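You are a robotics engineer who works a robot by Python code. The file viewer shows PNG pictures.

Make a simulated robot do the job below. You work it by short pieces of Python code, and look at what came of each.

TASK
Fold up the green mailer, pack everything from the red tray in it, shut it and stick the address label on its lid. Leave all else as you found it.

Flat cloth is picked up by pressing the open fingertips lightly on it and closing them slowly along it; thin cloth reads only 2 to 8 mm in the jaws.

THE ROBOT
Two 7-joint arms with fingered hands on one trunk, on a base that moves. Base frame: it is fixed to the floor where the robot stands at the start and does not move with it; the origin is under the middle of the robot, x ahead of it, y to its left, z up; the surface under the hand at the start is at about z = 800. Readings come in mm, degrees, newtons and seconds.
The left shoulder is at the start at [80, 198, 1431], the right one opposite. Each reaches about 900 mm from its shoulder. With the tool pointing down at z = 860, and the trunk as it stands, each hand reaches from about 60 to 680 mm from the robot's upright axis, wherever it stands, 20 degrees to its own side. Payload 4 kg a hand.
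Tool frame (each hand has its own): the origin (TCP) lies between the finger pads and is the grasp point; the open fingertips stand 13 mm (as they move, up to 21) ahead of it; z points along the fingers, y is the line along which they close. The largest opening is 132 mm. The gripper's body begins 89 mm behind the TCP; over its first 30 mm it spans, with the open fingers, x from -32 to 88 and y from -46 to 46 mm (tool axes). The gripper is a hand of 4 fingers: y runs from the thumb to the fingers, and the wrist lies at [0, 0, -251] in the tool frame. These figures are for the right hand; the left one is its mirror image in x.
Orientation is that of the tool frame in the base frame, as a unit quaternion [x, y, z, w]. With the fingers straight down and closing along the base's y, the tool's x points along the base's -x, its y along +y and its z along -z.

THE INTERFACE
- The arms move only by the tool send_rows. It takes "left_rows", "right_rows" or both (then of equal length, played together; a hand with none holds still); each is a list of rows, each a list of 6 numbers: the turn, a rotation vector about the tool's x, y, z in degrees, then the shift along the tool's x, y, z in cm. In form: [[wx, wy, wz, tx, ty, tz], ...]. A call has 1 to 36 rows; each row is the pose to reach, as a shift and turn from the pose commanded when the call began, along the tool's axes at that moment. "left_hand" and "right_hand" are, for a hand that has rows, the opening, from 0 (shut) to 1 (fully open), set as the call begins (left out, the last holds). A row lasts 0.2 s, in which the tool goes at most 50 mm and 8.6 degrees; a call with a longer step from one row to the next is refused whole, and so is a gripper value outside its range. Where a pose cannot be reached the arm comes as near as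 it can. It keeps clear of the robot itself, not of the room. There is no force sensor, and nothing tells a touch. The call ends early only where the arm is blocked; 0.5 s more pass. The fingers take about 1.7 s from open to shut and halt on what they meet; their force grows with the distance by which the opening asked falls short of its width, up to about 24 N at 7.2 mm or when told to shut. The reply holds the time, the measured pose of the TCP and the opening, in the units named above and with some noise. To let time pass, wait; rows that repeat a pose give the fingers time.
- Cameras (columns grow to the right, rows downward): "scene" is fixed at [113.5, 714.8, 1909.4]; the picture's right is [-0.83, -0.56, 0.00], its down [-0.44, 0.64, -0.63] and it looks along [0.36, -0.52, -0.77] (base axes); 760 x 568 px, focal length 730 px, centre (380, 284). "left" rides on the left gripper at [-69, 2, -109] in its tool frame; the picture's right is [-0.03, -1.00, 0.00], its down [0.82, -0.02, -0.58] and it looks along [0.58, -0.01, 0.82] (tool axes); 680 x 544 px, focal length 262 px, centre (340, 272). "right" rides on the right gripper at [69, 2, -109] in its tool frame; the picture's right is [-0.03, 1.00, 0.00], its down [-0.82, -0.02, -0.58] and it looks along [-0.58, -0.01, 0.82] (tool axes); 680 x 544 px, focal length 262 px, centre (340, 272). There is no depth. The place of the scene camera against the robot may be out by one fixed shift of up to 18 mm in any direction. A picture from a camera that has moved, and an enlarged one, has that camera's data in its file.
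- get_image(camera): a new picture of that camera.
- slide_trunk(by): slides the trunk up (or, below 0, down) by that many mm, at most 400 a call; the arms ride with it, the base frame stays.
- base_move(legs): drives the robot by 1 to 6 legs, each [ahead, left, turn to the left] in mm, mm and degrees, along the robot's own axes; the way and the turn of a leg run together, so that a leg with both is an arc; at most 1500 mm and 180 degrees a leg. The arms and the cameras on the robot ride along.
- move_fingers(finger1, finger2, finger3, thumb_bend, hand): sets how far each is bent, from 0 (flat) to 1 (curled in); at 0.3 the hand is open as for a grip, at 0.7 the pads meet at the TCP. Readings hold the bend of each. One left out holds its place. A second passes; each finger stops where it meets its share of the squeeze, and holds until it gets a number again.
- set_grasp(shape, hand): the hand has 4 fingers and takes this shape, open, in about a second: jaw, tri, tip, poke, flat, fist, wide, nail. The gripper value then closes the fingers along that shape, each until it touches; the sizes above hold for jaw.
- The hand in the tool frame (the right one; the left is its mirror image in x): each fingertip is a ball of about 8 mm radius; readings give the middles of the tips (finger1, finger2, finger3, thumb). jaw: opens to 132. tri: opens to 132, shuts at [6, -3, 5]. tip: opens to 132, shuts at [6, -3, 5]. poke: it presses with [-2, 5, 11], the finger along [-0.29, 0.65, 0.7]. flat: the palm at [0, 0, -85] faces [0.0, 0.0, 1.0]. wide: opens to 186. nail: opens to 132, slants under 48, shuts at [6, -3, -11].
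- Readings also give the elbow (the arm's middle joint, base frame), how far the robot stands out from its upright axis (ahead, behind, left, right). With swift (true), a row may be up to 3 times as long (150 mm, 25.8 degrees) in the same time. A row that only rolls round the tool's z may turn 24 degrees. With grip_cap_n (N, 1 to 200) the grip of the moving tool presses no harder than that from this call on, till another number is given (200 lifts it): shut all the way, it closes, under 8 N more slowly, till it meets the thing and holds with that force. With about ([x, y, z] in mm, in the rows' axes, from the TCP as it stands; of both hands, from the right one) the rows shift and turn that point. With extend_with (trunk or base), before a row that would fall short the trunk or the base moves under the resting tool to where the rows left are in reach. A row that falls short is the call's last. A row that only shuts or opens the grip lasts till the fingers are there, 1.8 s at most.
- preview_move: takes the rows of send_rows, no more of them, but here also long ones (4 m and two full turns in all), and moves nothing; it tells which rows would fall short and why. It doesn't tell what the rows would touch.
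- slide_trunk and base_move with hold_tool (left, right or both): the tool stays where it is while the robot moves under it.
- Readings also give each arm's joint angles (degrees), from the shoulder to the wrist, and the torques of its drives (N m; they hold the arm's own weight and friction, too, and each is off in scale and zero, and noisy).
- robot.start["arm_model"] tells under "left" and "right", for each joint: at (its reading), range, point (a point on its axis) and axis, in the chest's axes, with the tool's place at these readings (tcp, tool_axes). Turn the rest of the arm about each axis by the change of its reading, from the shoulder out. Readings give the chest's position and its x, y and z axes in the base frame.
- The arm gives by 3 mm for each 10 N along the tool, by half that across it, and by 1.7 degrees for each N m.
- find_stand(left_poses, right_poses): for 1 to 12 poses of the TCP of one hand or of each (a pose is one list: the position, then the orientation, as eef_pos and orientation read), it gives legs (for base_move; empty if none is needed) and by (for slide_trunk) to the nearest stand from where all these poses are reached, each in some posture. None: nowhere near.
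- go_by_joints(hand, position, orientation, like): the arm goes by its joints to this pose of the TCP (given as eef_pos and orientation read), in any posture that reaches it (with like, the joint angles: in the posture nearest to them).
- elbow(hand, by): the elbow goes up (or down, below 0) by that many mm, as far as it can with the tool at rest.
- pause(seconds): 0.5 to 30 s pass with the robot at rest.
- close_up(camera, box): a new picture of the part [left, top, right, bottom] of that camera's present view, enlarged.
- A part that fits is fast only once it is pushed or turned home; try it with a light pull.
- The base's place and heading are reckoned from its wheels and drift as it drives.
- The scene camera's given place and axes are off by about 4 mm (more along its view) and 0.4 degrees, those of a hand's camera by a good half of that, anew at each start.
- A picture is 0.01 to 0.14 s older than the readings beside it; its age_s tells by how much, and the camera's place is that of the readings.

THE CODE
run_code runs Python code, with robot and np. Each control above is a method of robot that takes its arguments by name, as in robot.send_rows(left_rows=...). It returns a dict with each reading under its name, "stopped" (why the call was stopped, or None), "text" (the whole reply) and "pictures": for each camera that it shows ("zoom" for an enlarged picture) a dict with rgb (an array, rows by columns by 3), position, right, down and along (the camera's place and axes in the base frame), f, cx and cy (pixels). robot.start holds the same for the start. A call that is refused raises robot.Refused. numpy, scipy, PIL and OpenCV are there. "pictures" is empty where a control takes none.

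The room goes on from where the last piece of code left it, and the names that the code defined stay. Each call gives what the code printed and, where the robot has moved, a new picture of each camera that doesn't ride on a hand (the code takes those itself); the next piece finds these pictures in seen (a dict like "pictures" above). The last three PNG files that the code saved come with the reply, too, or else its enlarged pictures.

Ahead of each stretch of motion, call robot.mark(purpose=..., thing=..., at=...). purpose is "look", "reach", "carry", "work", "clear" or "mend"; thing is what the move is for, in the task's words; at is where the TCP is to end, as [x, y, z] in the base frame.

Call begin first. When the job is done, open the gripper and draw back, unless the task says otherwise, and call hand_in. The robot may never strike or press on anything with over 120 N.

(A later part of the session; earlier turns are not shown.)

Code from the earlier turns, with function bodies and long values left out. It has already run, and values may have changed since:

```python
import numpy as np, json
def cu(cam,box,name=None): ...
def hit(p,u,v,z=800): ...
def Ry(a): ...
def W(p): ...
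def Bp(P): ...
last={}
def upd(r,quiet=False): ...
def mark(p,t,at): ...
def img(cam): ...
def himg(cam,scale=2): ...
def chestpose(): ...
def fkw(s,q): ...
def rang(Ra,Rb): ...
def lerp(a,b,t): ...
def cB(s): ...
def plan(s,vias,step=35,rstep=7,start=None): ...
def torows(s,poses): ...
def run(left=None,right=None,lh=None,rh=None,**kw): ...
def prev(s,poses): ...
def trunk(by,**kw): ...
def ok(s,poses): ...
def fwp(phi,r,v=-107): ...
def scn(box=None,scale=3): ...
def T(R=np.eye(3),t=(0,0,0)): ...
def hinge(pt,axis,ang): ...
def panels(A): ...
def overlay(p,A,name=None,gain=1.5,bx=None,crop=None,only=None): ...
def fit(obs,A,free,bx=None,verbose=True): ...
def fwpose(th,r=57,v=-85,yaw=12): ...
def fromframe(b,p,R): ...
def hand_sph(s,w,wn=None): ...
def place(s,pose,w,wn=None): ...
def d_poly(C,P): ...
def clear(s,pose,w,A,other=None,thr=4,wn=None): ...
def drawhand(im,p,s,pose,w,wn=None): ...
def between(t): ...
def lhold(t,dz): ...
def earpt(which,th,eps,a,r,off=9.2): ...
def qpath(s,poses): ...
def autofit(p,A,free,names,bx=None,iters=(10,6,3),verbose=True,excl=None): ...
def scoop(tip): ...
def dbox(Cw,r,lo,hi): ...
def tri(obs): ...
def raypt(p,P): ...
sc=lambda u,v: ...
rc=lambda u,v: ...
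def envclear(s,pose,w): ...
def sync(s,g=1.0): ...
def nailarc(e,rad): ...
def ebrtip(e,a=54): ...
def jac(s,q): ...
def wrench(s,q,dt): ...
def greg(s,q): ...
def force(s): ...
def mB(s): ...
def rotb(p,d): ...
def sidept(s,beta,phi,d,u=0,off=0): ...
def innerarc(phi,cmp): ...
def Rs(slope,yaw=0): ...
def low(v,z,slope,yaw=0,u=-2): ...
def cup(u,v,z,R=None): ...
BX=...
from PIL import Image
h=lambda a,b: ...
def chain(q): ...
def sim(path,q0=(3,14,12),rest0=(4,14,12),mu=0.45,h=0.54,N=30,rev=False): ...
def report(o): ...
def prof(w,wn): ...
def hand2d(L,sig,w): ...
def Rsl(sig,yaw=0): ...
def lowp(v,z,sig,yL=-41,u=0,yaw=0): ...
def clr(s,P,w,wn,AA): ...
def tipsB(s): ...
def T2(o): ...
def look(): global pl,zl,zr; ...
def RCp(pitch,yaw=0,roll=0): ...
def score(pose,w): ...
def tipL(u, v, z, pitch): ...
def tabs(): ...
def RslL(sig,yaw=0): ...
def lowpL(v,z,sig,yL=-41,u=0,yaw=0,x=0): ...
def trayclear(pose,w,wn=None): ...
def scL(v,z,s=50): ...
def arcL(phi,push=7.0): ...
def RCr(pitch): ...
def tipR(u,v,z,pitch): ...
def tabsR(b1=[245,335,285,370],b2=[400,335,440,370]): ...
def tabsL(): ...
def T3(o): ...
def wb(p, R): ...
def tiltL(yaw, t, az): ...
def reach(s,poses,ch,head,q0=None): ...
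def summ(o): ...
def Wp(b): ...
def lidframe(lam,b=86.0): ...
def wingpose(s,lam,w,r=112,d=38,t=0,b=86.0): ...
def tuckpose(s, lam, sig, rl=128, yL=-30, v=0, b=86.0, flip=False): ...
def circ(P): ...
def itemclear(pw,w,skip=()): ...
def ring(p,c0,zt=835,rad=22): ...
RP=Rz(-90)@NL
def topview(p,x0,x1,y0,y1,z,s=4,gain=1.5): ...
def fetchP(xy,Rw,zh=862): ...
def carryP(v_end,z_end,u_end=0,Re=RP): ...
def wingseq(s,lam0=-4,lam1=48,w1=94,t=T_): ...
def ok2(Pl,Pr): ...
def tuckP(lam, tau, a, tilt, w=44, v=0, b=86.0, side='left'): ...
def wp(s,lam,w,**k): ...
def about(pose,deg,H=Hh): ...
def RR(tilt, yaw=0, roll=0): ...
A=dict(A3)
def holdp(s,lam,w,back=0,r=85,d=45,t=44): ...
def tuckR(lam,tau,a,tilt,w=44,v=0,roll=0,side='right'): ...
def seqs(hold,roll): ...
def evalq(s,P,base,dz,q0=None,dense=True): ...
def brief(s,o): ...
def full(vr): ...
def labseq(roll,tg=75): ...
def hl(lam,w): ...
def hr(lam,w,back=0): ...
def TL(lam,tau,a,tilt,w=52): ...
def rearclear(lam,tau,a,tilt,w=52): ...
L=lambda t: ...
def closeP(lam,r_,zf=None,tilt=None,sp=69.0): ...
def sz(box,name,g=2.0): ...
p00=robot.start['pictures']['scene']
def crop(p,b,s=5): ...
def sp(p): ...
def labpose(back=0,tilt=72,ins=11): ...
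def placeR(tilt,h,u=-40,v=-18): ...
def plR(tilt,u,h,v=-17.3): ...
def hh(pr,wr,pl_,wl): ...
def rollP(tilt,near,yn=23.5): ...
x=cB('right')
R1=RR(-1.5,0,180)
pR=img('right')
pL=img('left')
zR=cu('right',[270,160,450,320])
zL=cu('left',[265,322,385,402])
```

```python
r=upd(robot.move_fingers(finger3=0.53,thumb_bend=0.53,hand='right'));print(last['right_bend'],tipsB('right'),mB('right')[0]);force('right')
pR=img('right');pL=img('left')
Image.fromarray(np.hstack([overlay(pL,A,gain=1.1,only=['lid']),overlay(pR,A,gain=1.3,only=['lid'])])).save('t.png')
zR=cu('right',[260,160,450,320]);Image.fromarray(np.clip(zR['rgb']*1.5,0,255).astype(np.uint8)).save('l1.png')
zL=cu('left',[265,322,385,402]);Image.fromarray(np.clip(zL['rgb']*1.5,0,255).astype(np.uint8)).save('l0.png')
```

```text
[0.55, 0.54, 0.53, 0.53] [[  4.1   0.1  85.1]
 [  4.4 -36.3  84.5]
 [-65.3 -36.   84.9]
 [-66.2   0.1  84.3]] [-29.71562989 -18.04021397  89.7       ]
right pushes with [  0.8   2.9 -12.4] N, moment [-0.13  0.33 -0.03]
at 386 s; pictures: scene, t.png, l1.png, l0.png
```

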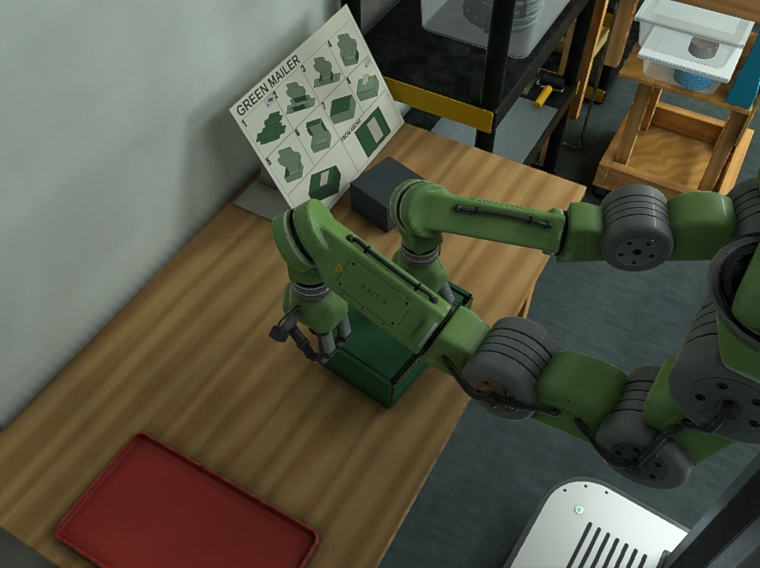

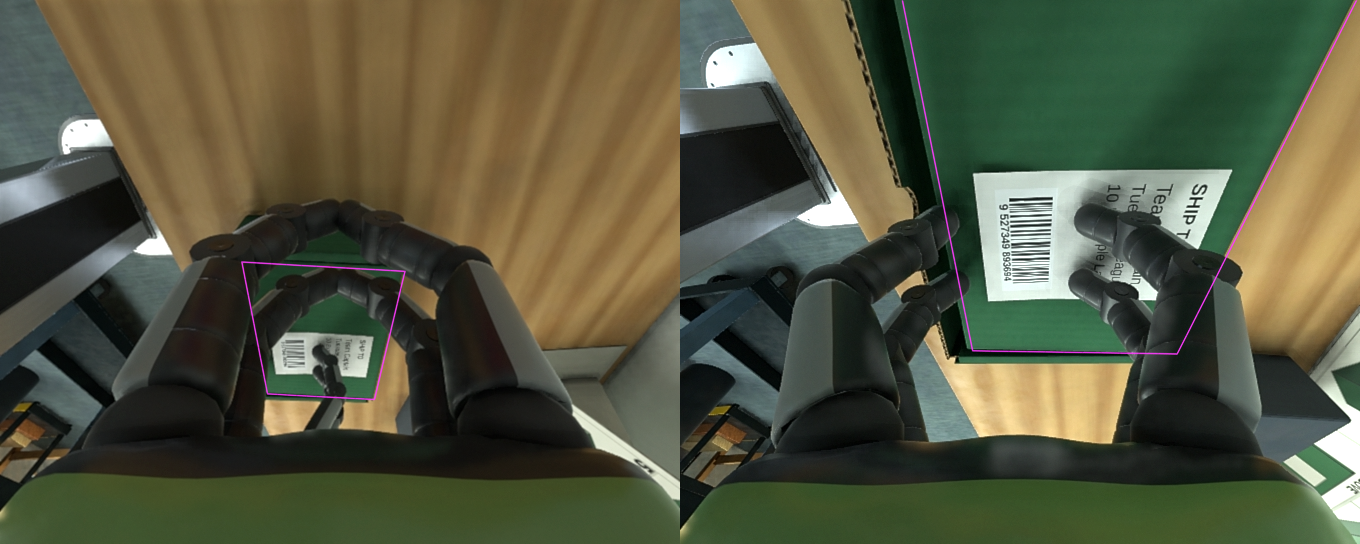

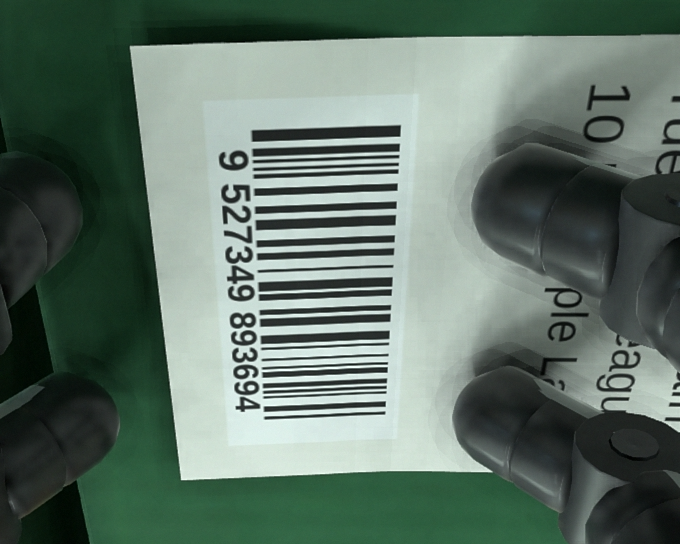

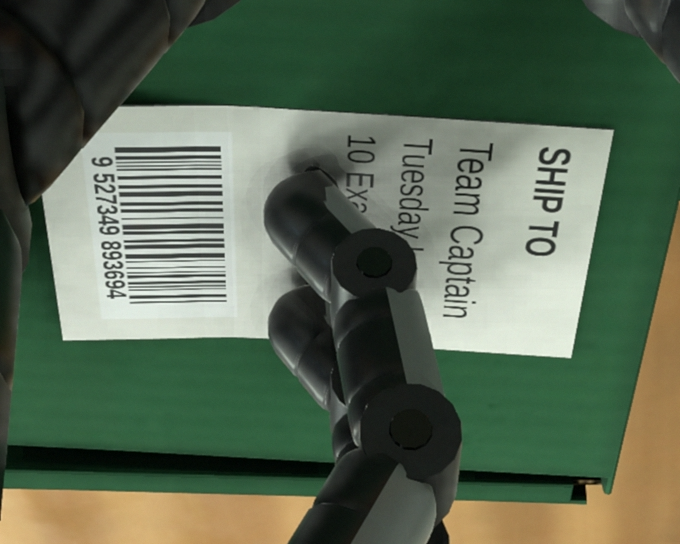

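```python
e=[Bp(hit(pR,*u,z_)).round(1) for u,z_ in [((1232-680,170),877.7),((974-680,173),878),((988-680,301),878)]];print(e)
uc=(e[0][0]+e[1][0])/2;vc=(e[1][1]+e[2][1])/2;print(uc,vc)
RS=RR(1.7,0,180);x=cB('right')
def sp_(u,v,z): return (np.array([u,v,z]),RS)
mark('work','smooth the address label onto the lid',W(np.array([uc,vc+9,90.])))
r=run(right=[(x[0]+[0,0,12],x[1]),(x[0]+[3,1,23],x[1])])
r=run(right=[sp_(-15,vc+4,106),sp_(-3,vc+7,106),sp_(uc+0.5,vc+9,103),sp_(uc+0.5,vc+9,95),sp_(uc+0.5,vc+9,86),sp_(uc+0.5,vc+9,78)],rh=4/132);force('right')
print(tipsB('right'))
pR=img('right');overlay(pR,A,'l0.png',gain=1.3,only=['lid'])
```

```text
[array([64.5, 19.2, 77.7]), array([-49.8,  20.5,  78. ]), array([-50.7, -55.7,  78. ])]
7.350000000000001 -17.6
right joints allow a turn about the tool's z of: [100.0, -260.0]
right B [-28.2 -17.6 105.8] w 55.8  err(box) [-0.   0.1  0.9] rot [-0.1  0.3  0.1] q [-25, 9, 60, 28, 43, -122, 71]
right joints allow a turn about the tool's z of: [110.0, -240.0]
right B [ 7.1 -7.4 90.6] w 9.4  err(box) [-0.8  1.2 12.6] rot [ 0.7 -0.1  0.4] q [-24, 18, 49, 26, 36, -112, 64]
right pushes with [ 16.8   6.7 -22. ] N, moment [-1.3   2.11 -0.15]
[[ 18.2  10.9  85.6]
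 [ 20.3 -24.7  85.8]
 [ -8.4 -25.3  84.1]
 [ -5.7  10.4  84.9]]
at 389 s; pictures: scene, l0.png
```

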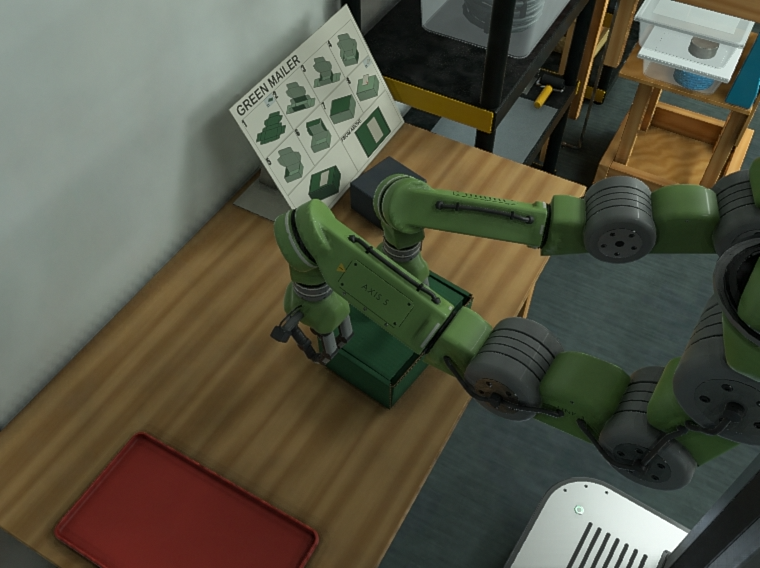

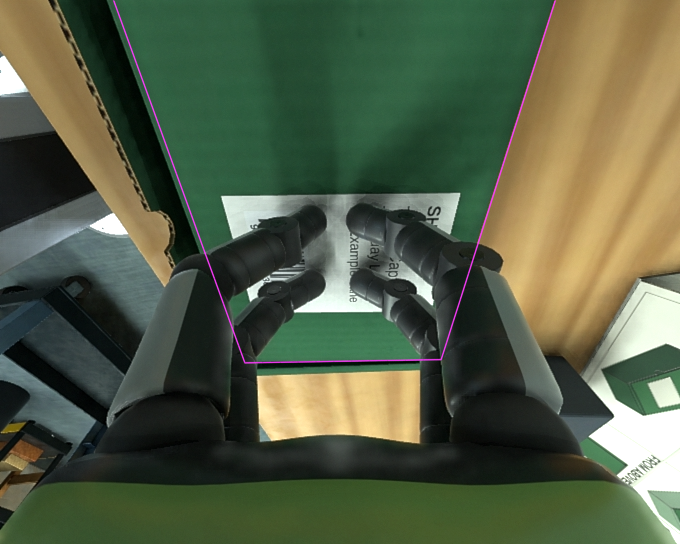

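```python
x=cB('right')
r=run(right=[x]*5,rh=86/132);force('right')
print(tipsB('right'),last['right_bend'])
pR=img('right');pL=img('left')
Image.fromarray(np.hstack([overlay(pL,A,gain=1.1,only=['lid']),overlay(pR,A,gain=1.3,only=['lid'])])).save('t.png')
zL=cu('left',[265,322,385,402]);Image.fromarray(np.clip(zL['rgb']*1.5,0,255).astype(np.uint8)).save('l0.png')
```

```text
right joints allow a turn about the tool's z of: [110.0, -240.0]
right B [11.1 -6.2 89.1] w 56.1  err(box) [ 3.2  2.4 11.1] rot [ 0.4 -0.7  0. ] q [-24, 18, 49, 27, 36, -111, 65]
right pushes with [  1.3   2.7 -15.5] N, moment [-0.54  0.62 -0.13]
[[ 46.1  11.9  85.3]
 [ 44.  -23.8  85.5]
 [-18.2 -24.1  82.8]
 [-28.   12.9  82.4]] [0.54, 0.55, 0.57, 0.51]
at 391 s; pictures: scene, t.png, l0.png
```

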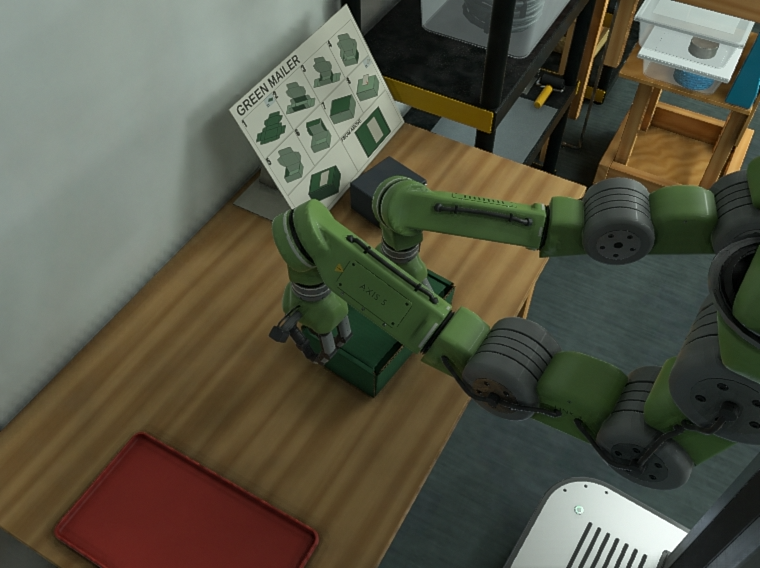

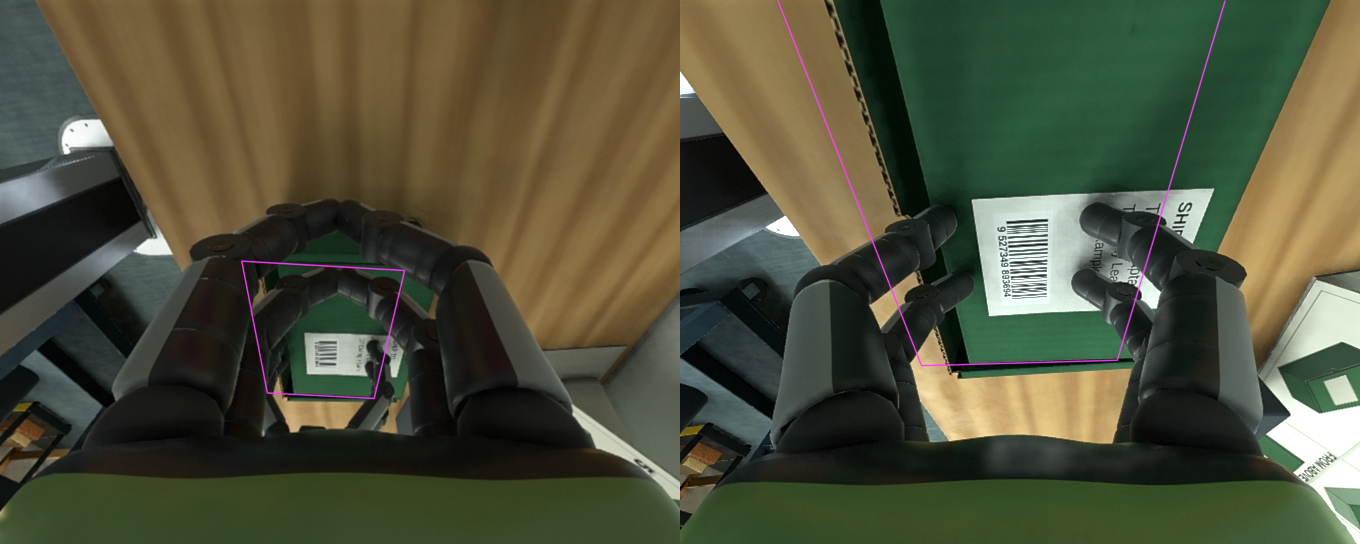

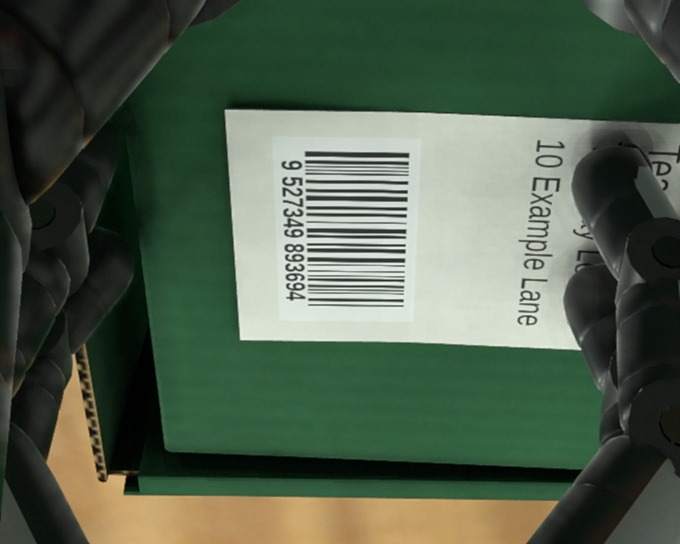

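```python
x=cB('right')
mark('clear','address label',W(x[0]+[3,2,45]))
r=run(right=[(x[0]+[2,1,10],x[1]),(x[0]+[3,2,22],x[1]),(x[0]+[3,2,36],x[1]),(x[0]+[5,2,48],x[1])],rh=54/132)
print(tipsB('right'))
pR=img('right');pL=img('left')
Image.fromarray(np.hstack([overlay(pL,A,gain=1.1,only=['lid']),overlay(pR,A,gain=1.3,only=['lid'])])).save('t.png')
zL=cu('left',[270,315,430,415]);Image.fromarray(np.clip(zL['rgb']*1.5,0,255).astype(np.uint8)).save('l0.png')
zs=sz([290,250,480,410],'z1.png',1.7)
```

```text
right joints allow a turn about the tool's z of: [110.0, -250.0]
right B [ 12.6  -6.  126.3] w 57.3  err(box) [-0.3  0.6  0.3] rot [ 0.1  0.1 -0.1] q [-24, 18, 55, 25, 39, -118, 68]
[[ 47.5  11.9 121.9]
 [ 47.5 -23.8 121.5]
 [-21.4 -23.8 119.8]
 [-25.1  13.1 120.5]]
at 393 s; pictures: scene, t.png, l0.png, z1.png
```

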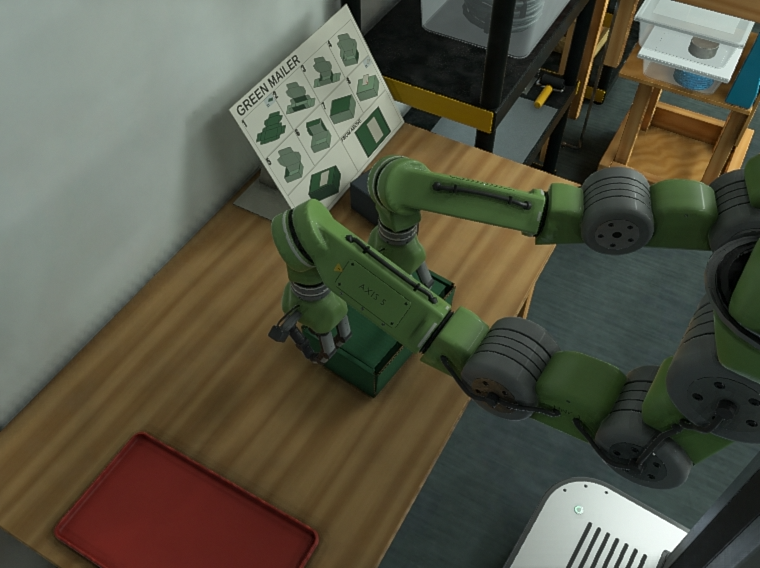

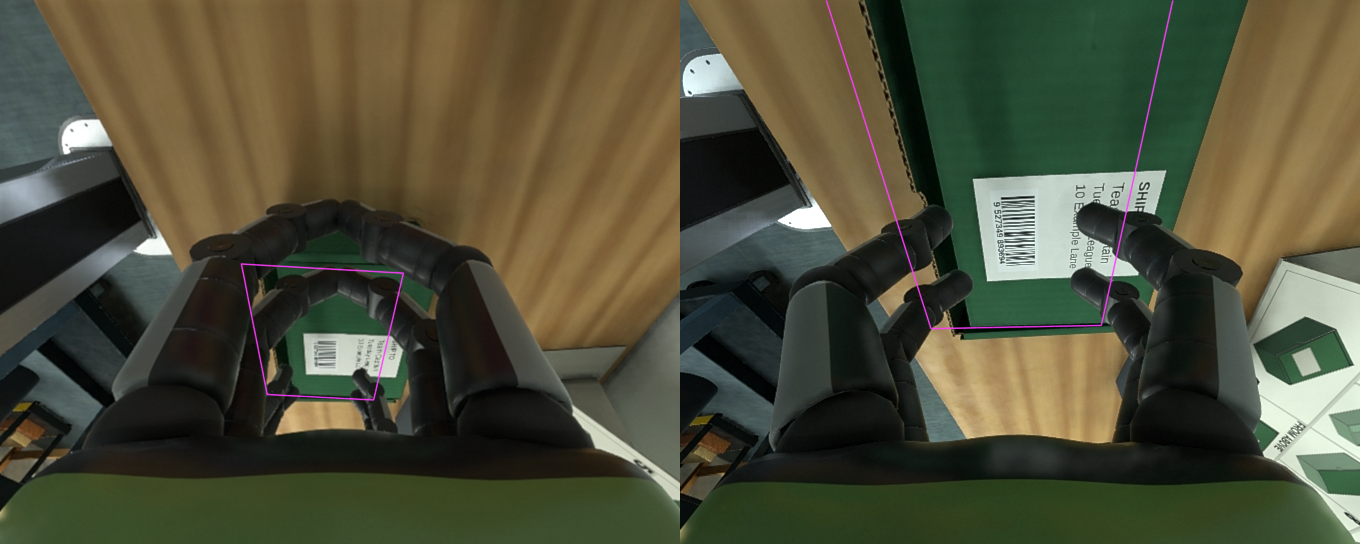

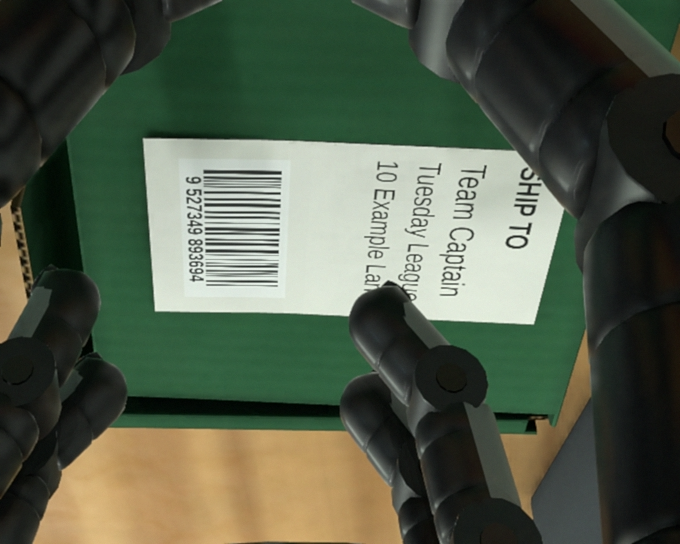

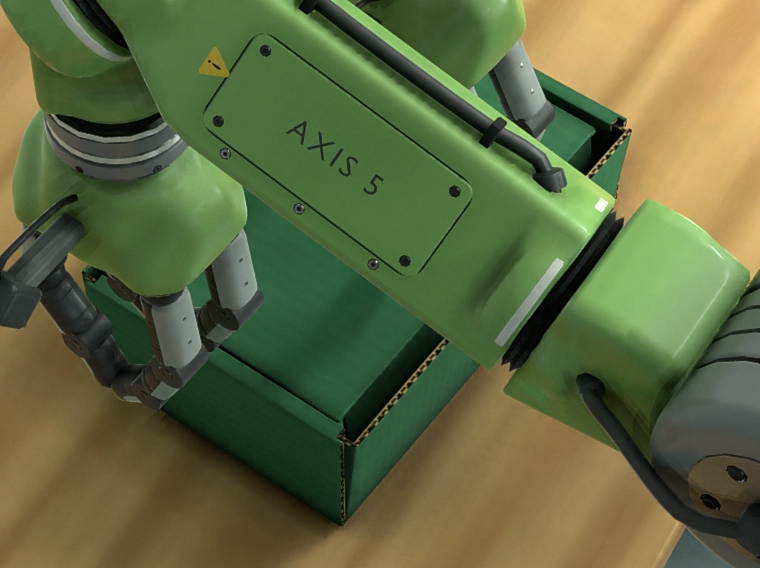

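```python
A4,B4=fit([(zs,'lid',2,(341,422)),(zs,'lid',3,(597,127)),(zs,'f',8,(628,131)),(zs,'f',2,(353,445)),(zs,'floor',3,(341,524)),(zs,'b',2,(84,269)),(zL,'lid',0,(554,415)),(pR,'lid',(0,1),(1247-680,5)),(pR,'lid',(0,1),(1185-680,205))],A,['x','y','a'],bx=dict(c=BX['c']+[33,0,0],a=BX['a']))
BX['c']=B4['c'];BX['a']=B4['a']
e=np.array([Bp(hit(zL,*u,z_)).round(1) for u,z_ in [((143,138),876),((156,311),875.5),((535,324),877.7)]]+[Bp(hit(pR,*u,z_)).round(1) for u,z_ in [((1166-680,171),877.7),((973-680,178),876),((987-680,281),875.5)]]);print(e)
print(cB('right')[0],rang(cB('right')[1],RS))
```

```text
{'x': 561.3, 'y': 41.4, 'a': -2.4} res [-1.1 -0.8 -0.2  1.7  0.  -1.4 -0.3 -1.4  0.  -0.   0.5  1.4  0.4  0.7
 -0.3 -1.5]
[[-47.6  22.5  76. ]
 [-47.8 -54.8  75.5]
 [ 67.2 -55.6  77.7]
 [ 65.3  17.   77.7]
 [-48.8  19.1  76. ]
 [-49.9 -57.9  75.5]]
[-22.71869097  -7.54017368 126.        ] 1.4052006893141287
at 393 s; pictures: none, as the robot has not moved
```

```python
uc,vc=8.9,-18.2
def press(v): return [sp_(uc+0.5,v,100),sp_(uc+0.5,v,90),sp_(uc+0.5,v,82),sp_(uc+0.5,v,77),sp_(uc+0.5,v,77)]
def lift(v): return [sp_(uc+0.5,v,88),sp_(uc+0.5,v,99)]
P1=[sp_(-12,vc+10,122),sp_(0,vc+10,117),sp_(uc,vc+10,110)]+press(vc+10)
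print(ok('right',P1+lift(vc+10)+press(vc-10)),qpath('right',P1)[-1])
mark('work','press the address label onto the lid',W(np.array([uc,vc+10,90.])))
r=run(right=P1,rh=80/132);force('right');print(tipsB('right'))
pR=img('right');overlay(pR,A,'l0.png',gain=1.3,only=['lid'])
```

```text
every row is in reach (0, [-23, 31, 36, 22, 32, -105, 59])
right joints allow a turn about the tool's z of: [110.0, -230.0]
right B [11.5 -7.8 89.2] w 78.9  err(box) [ 2.1  0.4 12.2] rot [-0.  -0.7 -0.1] q [-23, 31, 37, 22, 33, -107, 60]
right pushes with [  5.9   5.3 -20.9] N, moment [-0.48  0.68 -0.13]
[[ 57.6  10.   86. ]
 [ 57.8 -26.1  86.5]
 [-38.2 -26.3  83. ]
 [-35.8  11.1  81.8]]
at 395 s; pictures: scene, l0.png
```

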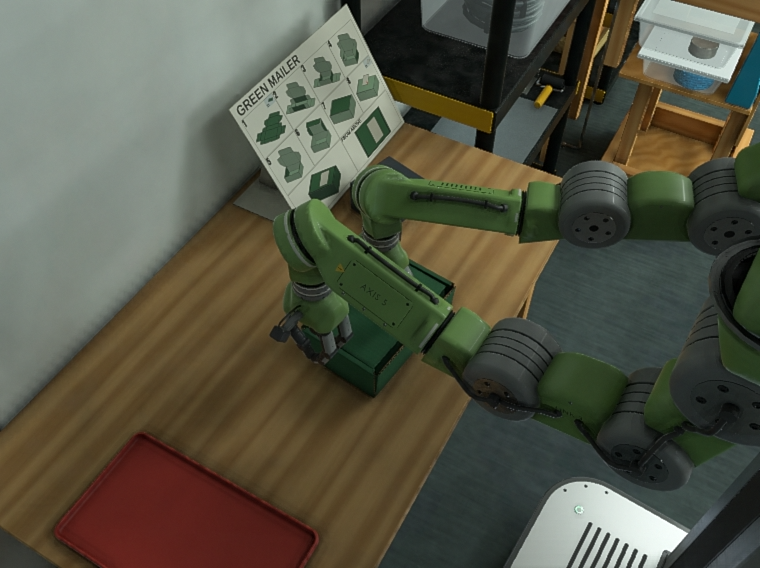

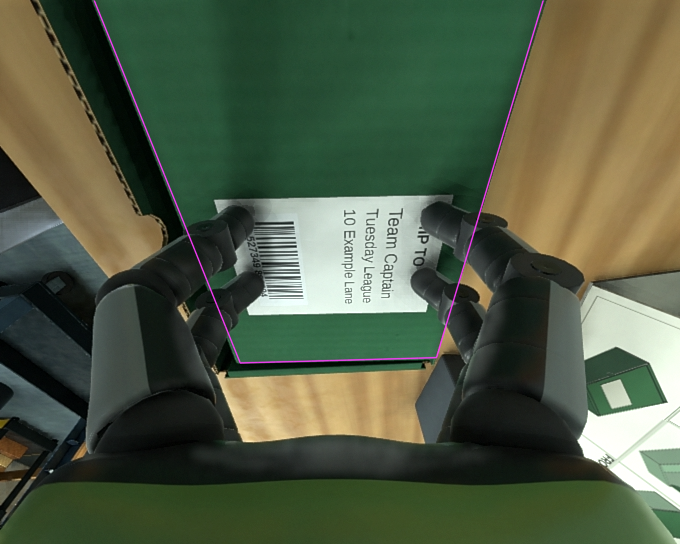

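```python
mark('work','press the address label onto the lid',W(np.array([uc,vc-10,90.])))
r=run(right=lift(vc+10)+[sp_(uc+0.5,vc,104)]+press(vc-10));force('right');print(tipsB('right'))
r=run(right=lift(vc-10))
mark('work','press the address label onto the lid',W(np.array([uc,vc,90.])))
r=run(right=[sp_(uc+0.5,vc-6,104),sp_(uc+0.5,vc-2,105),sp_(uc+0.5,vc,104)]+press(vc),rh=38/132);force('right');print(tipsB('right'))
pR=img('right');overlay(pR,A,'l0.png',gain=1.3,only=['lid'])
```

```text
right joints allow a turn about the tool's z of: [120.0, -230.0]
right B [ 10.8 -28.4  89.9] w 79.8  err(box) [ 1.4 -0.2 12.9] rot [-0.1 -0.4  0. ] q [-21, 28, 41, 22, 34, -109, 58]
right pushes with [ 13.    6.4 -22.8] N, moment [-0.83  2.79 -0.08]
[[ 59.5 -10.7  87.4]
 [ 58.1 -46.4  86.3]
 [-38.9 -46.5  84. ]
 [-36.6  -9.5  82.7]]
right joints allow a turn about the tool's z of: [110.0, -240.0]
right B [  8.6 -28.  100.2] w 81.1  err(box) [-0.8  0.2  1.2] rot [0.  0.1 0. ] q [-21, 26, 44, 23, 36, -112, 60]
right joints allow a turn about the tool's z of: [110.0, -230.0]
right B [ 10.4 -18.2  88.5] w 40.8  err(box) [ 1.  -0.  11.5] rot [-0.  -0.2 -0.1] q [-22, 30, 39, 21, 34, -108, 59]
right pushes with [ 16.9   9.7 -23.8] N, moment [-1.41  3.23 -0.08]
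[[ 36.4  -0.3  85.5]
 [ 35.7 -35.8  85. ]
 [-18.  -36.3  82. ]
 [-17.5   0.7  82.7]]
at 400 s; pictures: scene, l0.png
```

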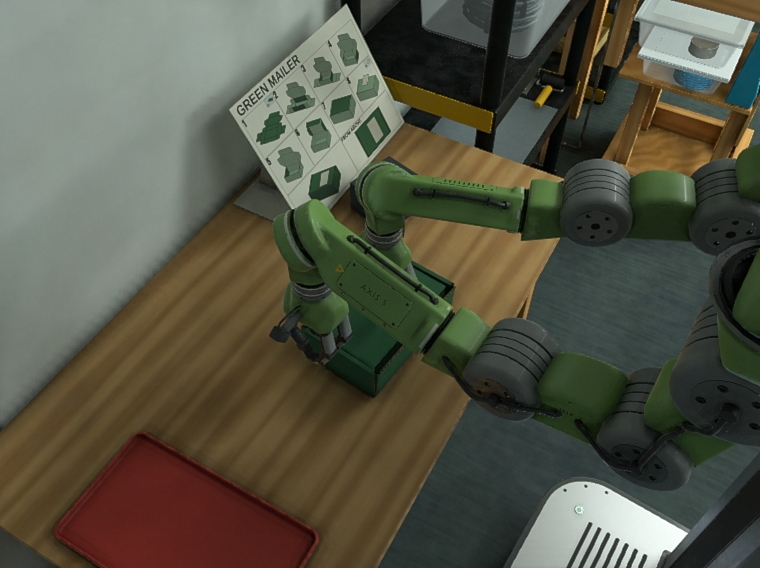

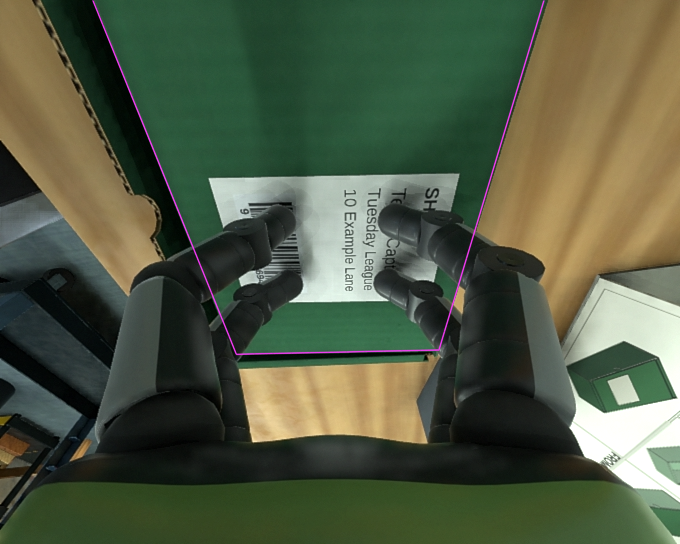

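```python
x=cB('right');l0=cB('left')
eR=(np.array([-150,-170,190.]),RR(30,0,180));eL=(np.array([-130,270,195.]),Ry(-15)@RP)
Pr=plan('right',[(x[0]+[0,0,24],x[1],12),(x[0]+[-8,-5,65],x[1],30),eR+(40,)])
Pl=plan('left',[eL+(20,)])
n=len(Pr);Pl=(Pl+[Pl[-1]]*n)[:n] if len(Pl)<=n else Pl;Pr=Pr+[Pr[-1]]*(len(Pl)-n)
print(n,ok2(Pl,Pr)[:60],[q[1][:2] for q in qpath('right',Pr)][-3:],[q[1][:2] for q in qpath('left',Pl)][-3:])
mark('clear','mailer with its label',W(eR[0]))
r=run(left=Pl[:3],right=Pr[:3],lh=0.5)
r=run(left=Pl[3:],right=Pr[3:],rh=0.7)
pR=img('right');pL=img('left')
Image.fromarray(np.hstack([pL['rgb'],pR['rgb']])).save('t.png')
zs=sz([290,235,470,405],'z1.png',1.5)
```

```text
9 every row is in reach
left fingertips at the last pose, as n [[-20, -31], [-18, -42], [-17, -52]] [[15, -21], [18, -25], [18, -25]]
left joints allow a turn about the tool's z of: [50.0, -320.0]
right joints allow a turn about the tool's z of: [110.0, -240.0]
left B [-58.1 211.  177.7] w 90.5  err(box) [-2.6  0.7  1.5] rot [-0.1  0.   0.1] q [6, -5, 68, 52, 55, -140, -134]
right B [  2.8 -20.7 129.6] w 37.6  err(box) [-1.2  0.8  1.2] rot [ 0.1  0.2 -0.1] q [-22, 24, 51, 21, 38, -116, 63]
left joints allow a turn about the tool's z of: [40.0, -330.0]
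right joints allow a turn about the tool's z of: [120.0, -230.0]
left B [-130.9  271.8  196.4] w 90.5  err(box) [-0.9  1.8  1.4] rot [-0.1  0.3  0.1] q [18, -27, 76, 74, 58, -138, -146]
right B [-151.1 -171.4  191.7] w 90.8  err(box) [-1.1 -1.4  1.7] rot [-0.1  0.4  0.1] q [-16, -57, 77, 96, 25, -107, 51]
at 404 s; pictures: scene, t.png, z1.png
```

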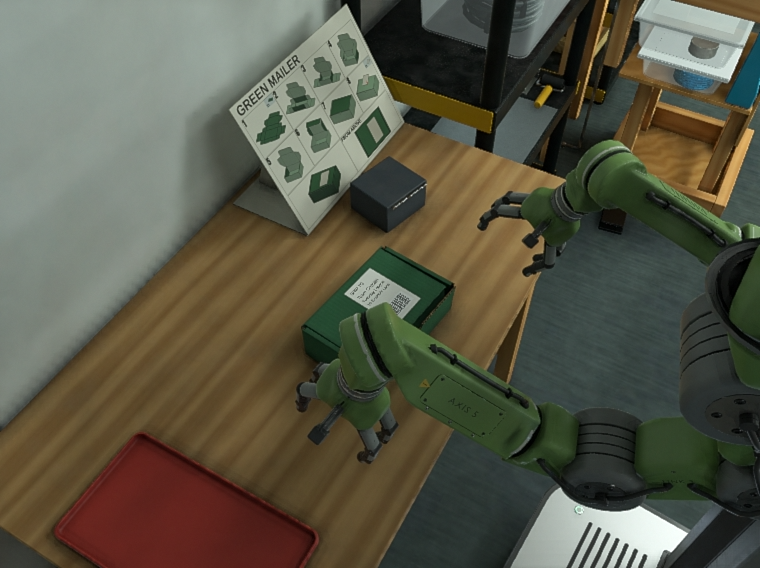

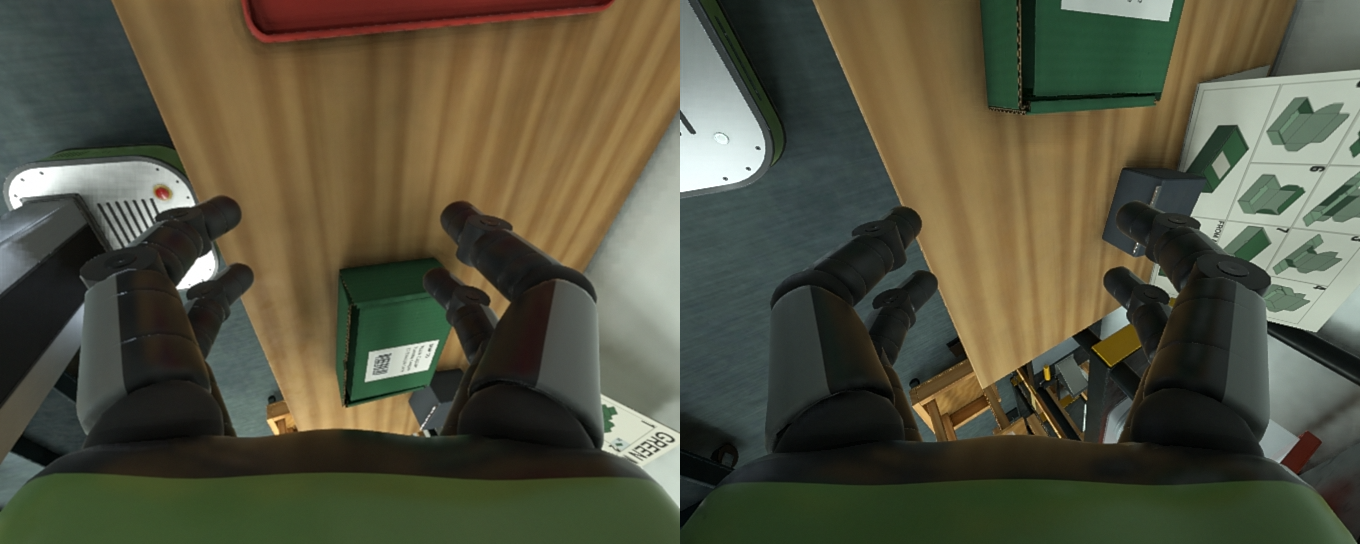

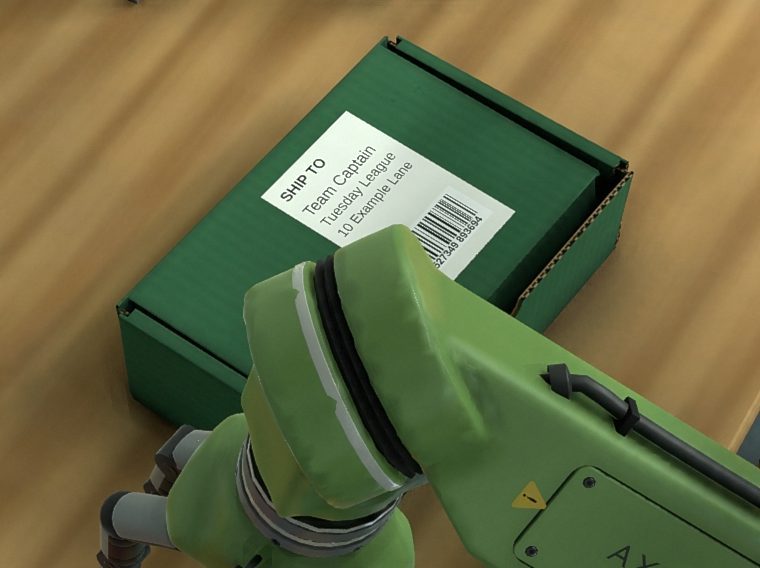

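```python
r=upd(robot.pause(seconds=3))
zL=cu('left',[330,300,460,410]);Image.fromarray(np.clip(zL['rgb']*1.4,0,255).astype(np.uint8)).save('l0.png')
zR=cu('right',[300,0,520,125]);Image.fromarray(np.clip(zR['rgb']*1.4,0,255).astype(np.uint8)).save('l1.png')
zs2=sz([290,235,470,405],'z1.png',1.5)
print('change while waiting',np.abs(zs2['rgb'].astype(int)-zs['rgb']).mean())
print(fit([(zs2,'lid',3,(600,172)),(zs2,'lid',0,(387,43)),(zs2,'lid',1,(129,299)),(zs2,'f',8,(631,173)),(zs2,'b',2,(118,308))],A,['x','y','a','lid'])[0]['lid'])
pn=img('scene');Image.fromarray(np.clip(0.65*p00['rgb'].astype(float)+0.65*pn['rgb'],0,255).astype(np.uint8)).save('z1.png')
```

```text
change while waiting 0.8472919755374352
{'x': 560.4, 'y': 41.9, 'a': -2.8, 'lid': 94.6} res [ 1.3  0.2 -2.5  2.3  0.1 -1.4  0.4  0.1  0.8 -1. ]
94.64656834050935
at 407 s; pictures: scene, l0.png, l1.png, z1.png
```

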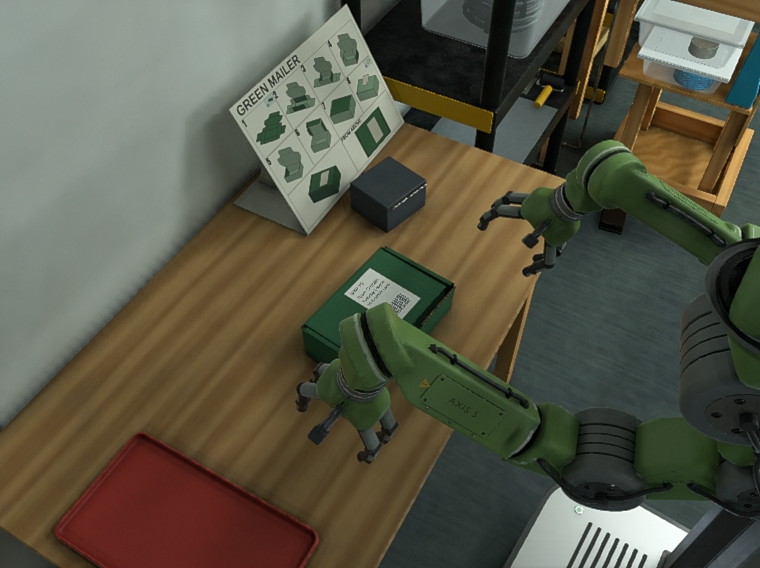

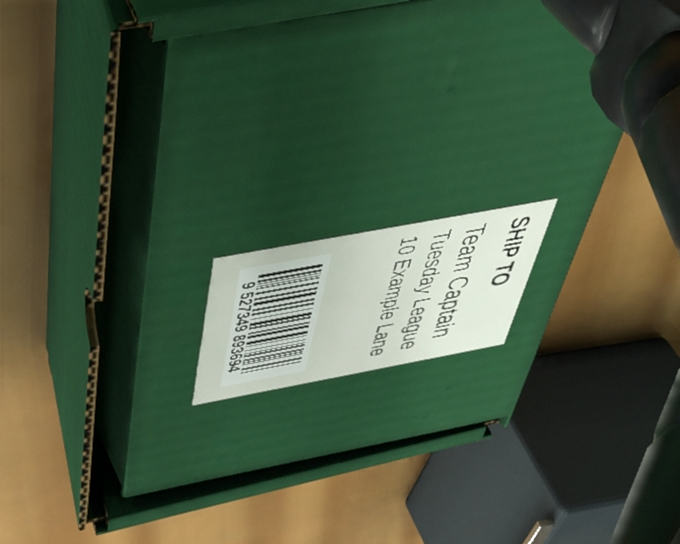

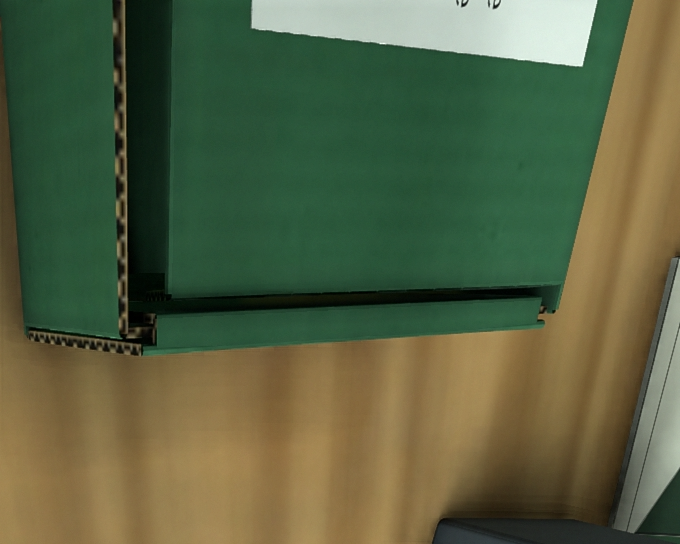

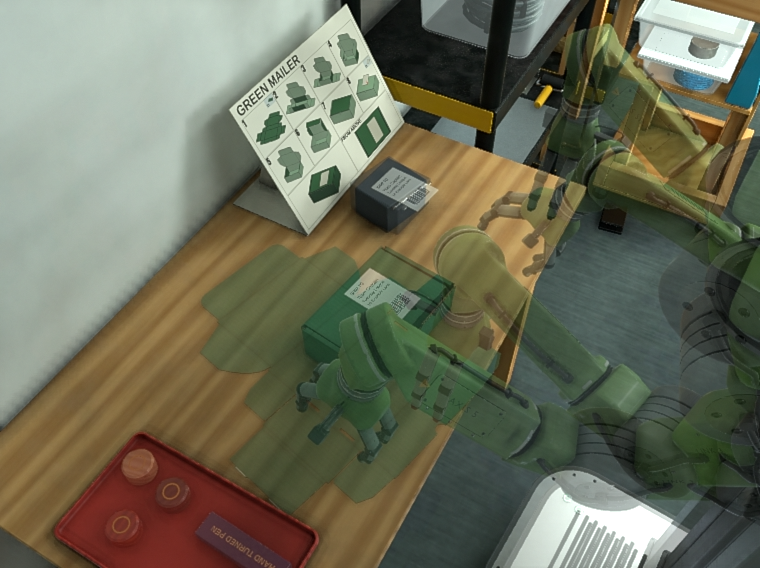

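Request:
hand_in()

```text
Handed in.
```

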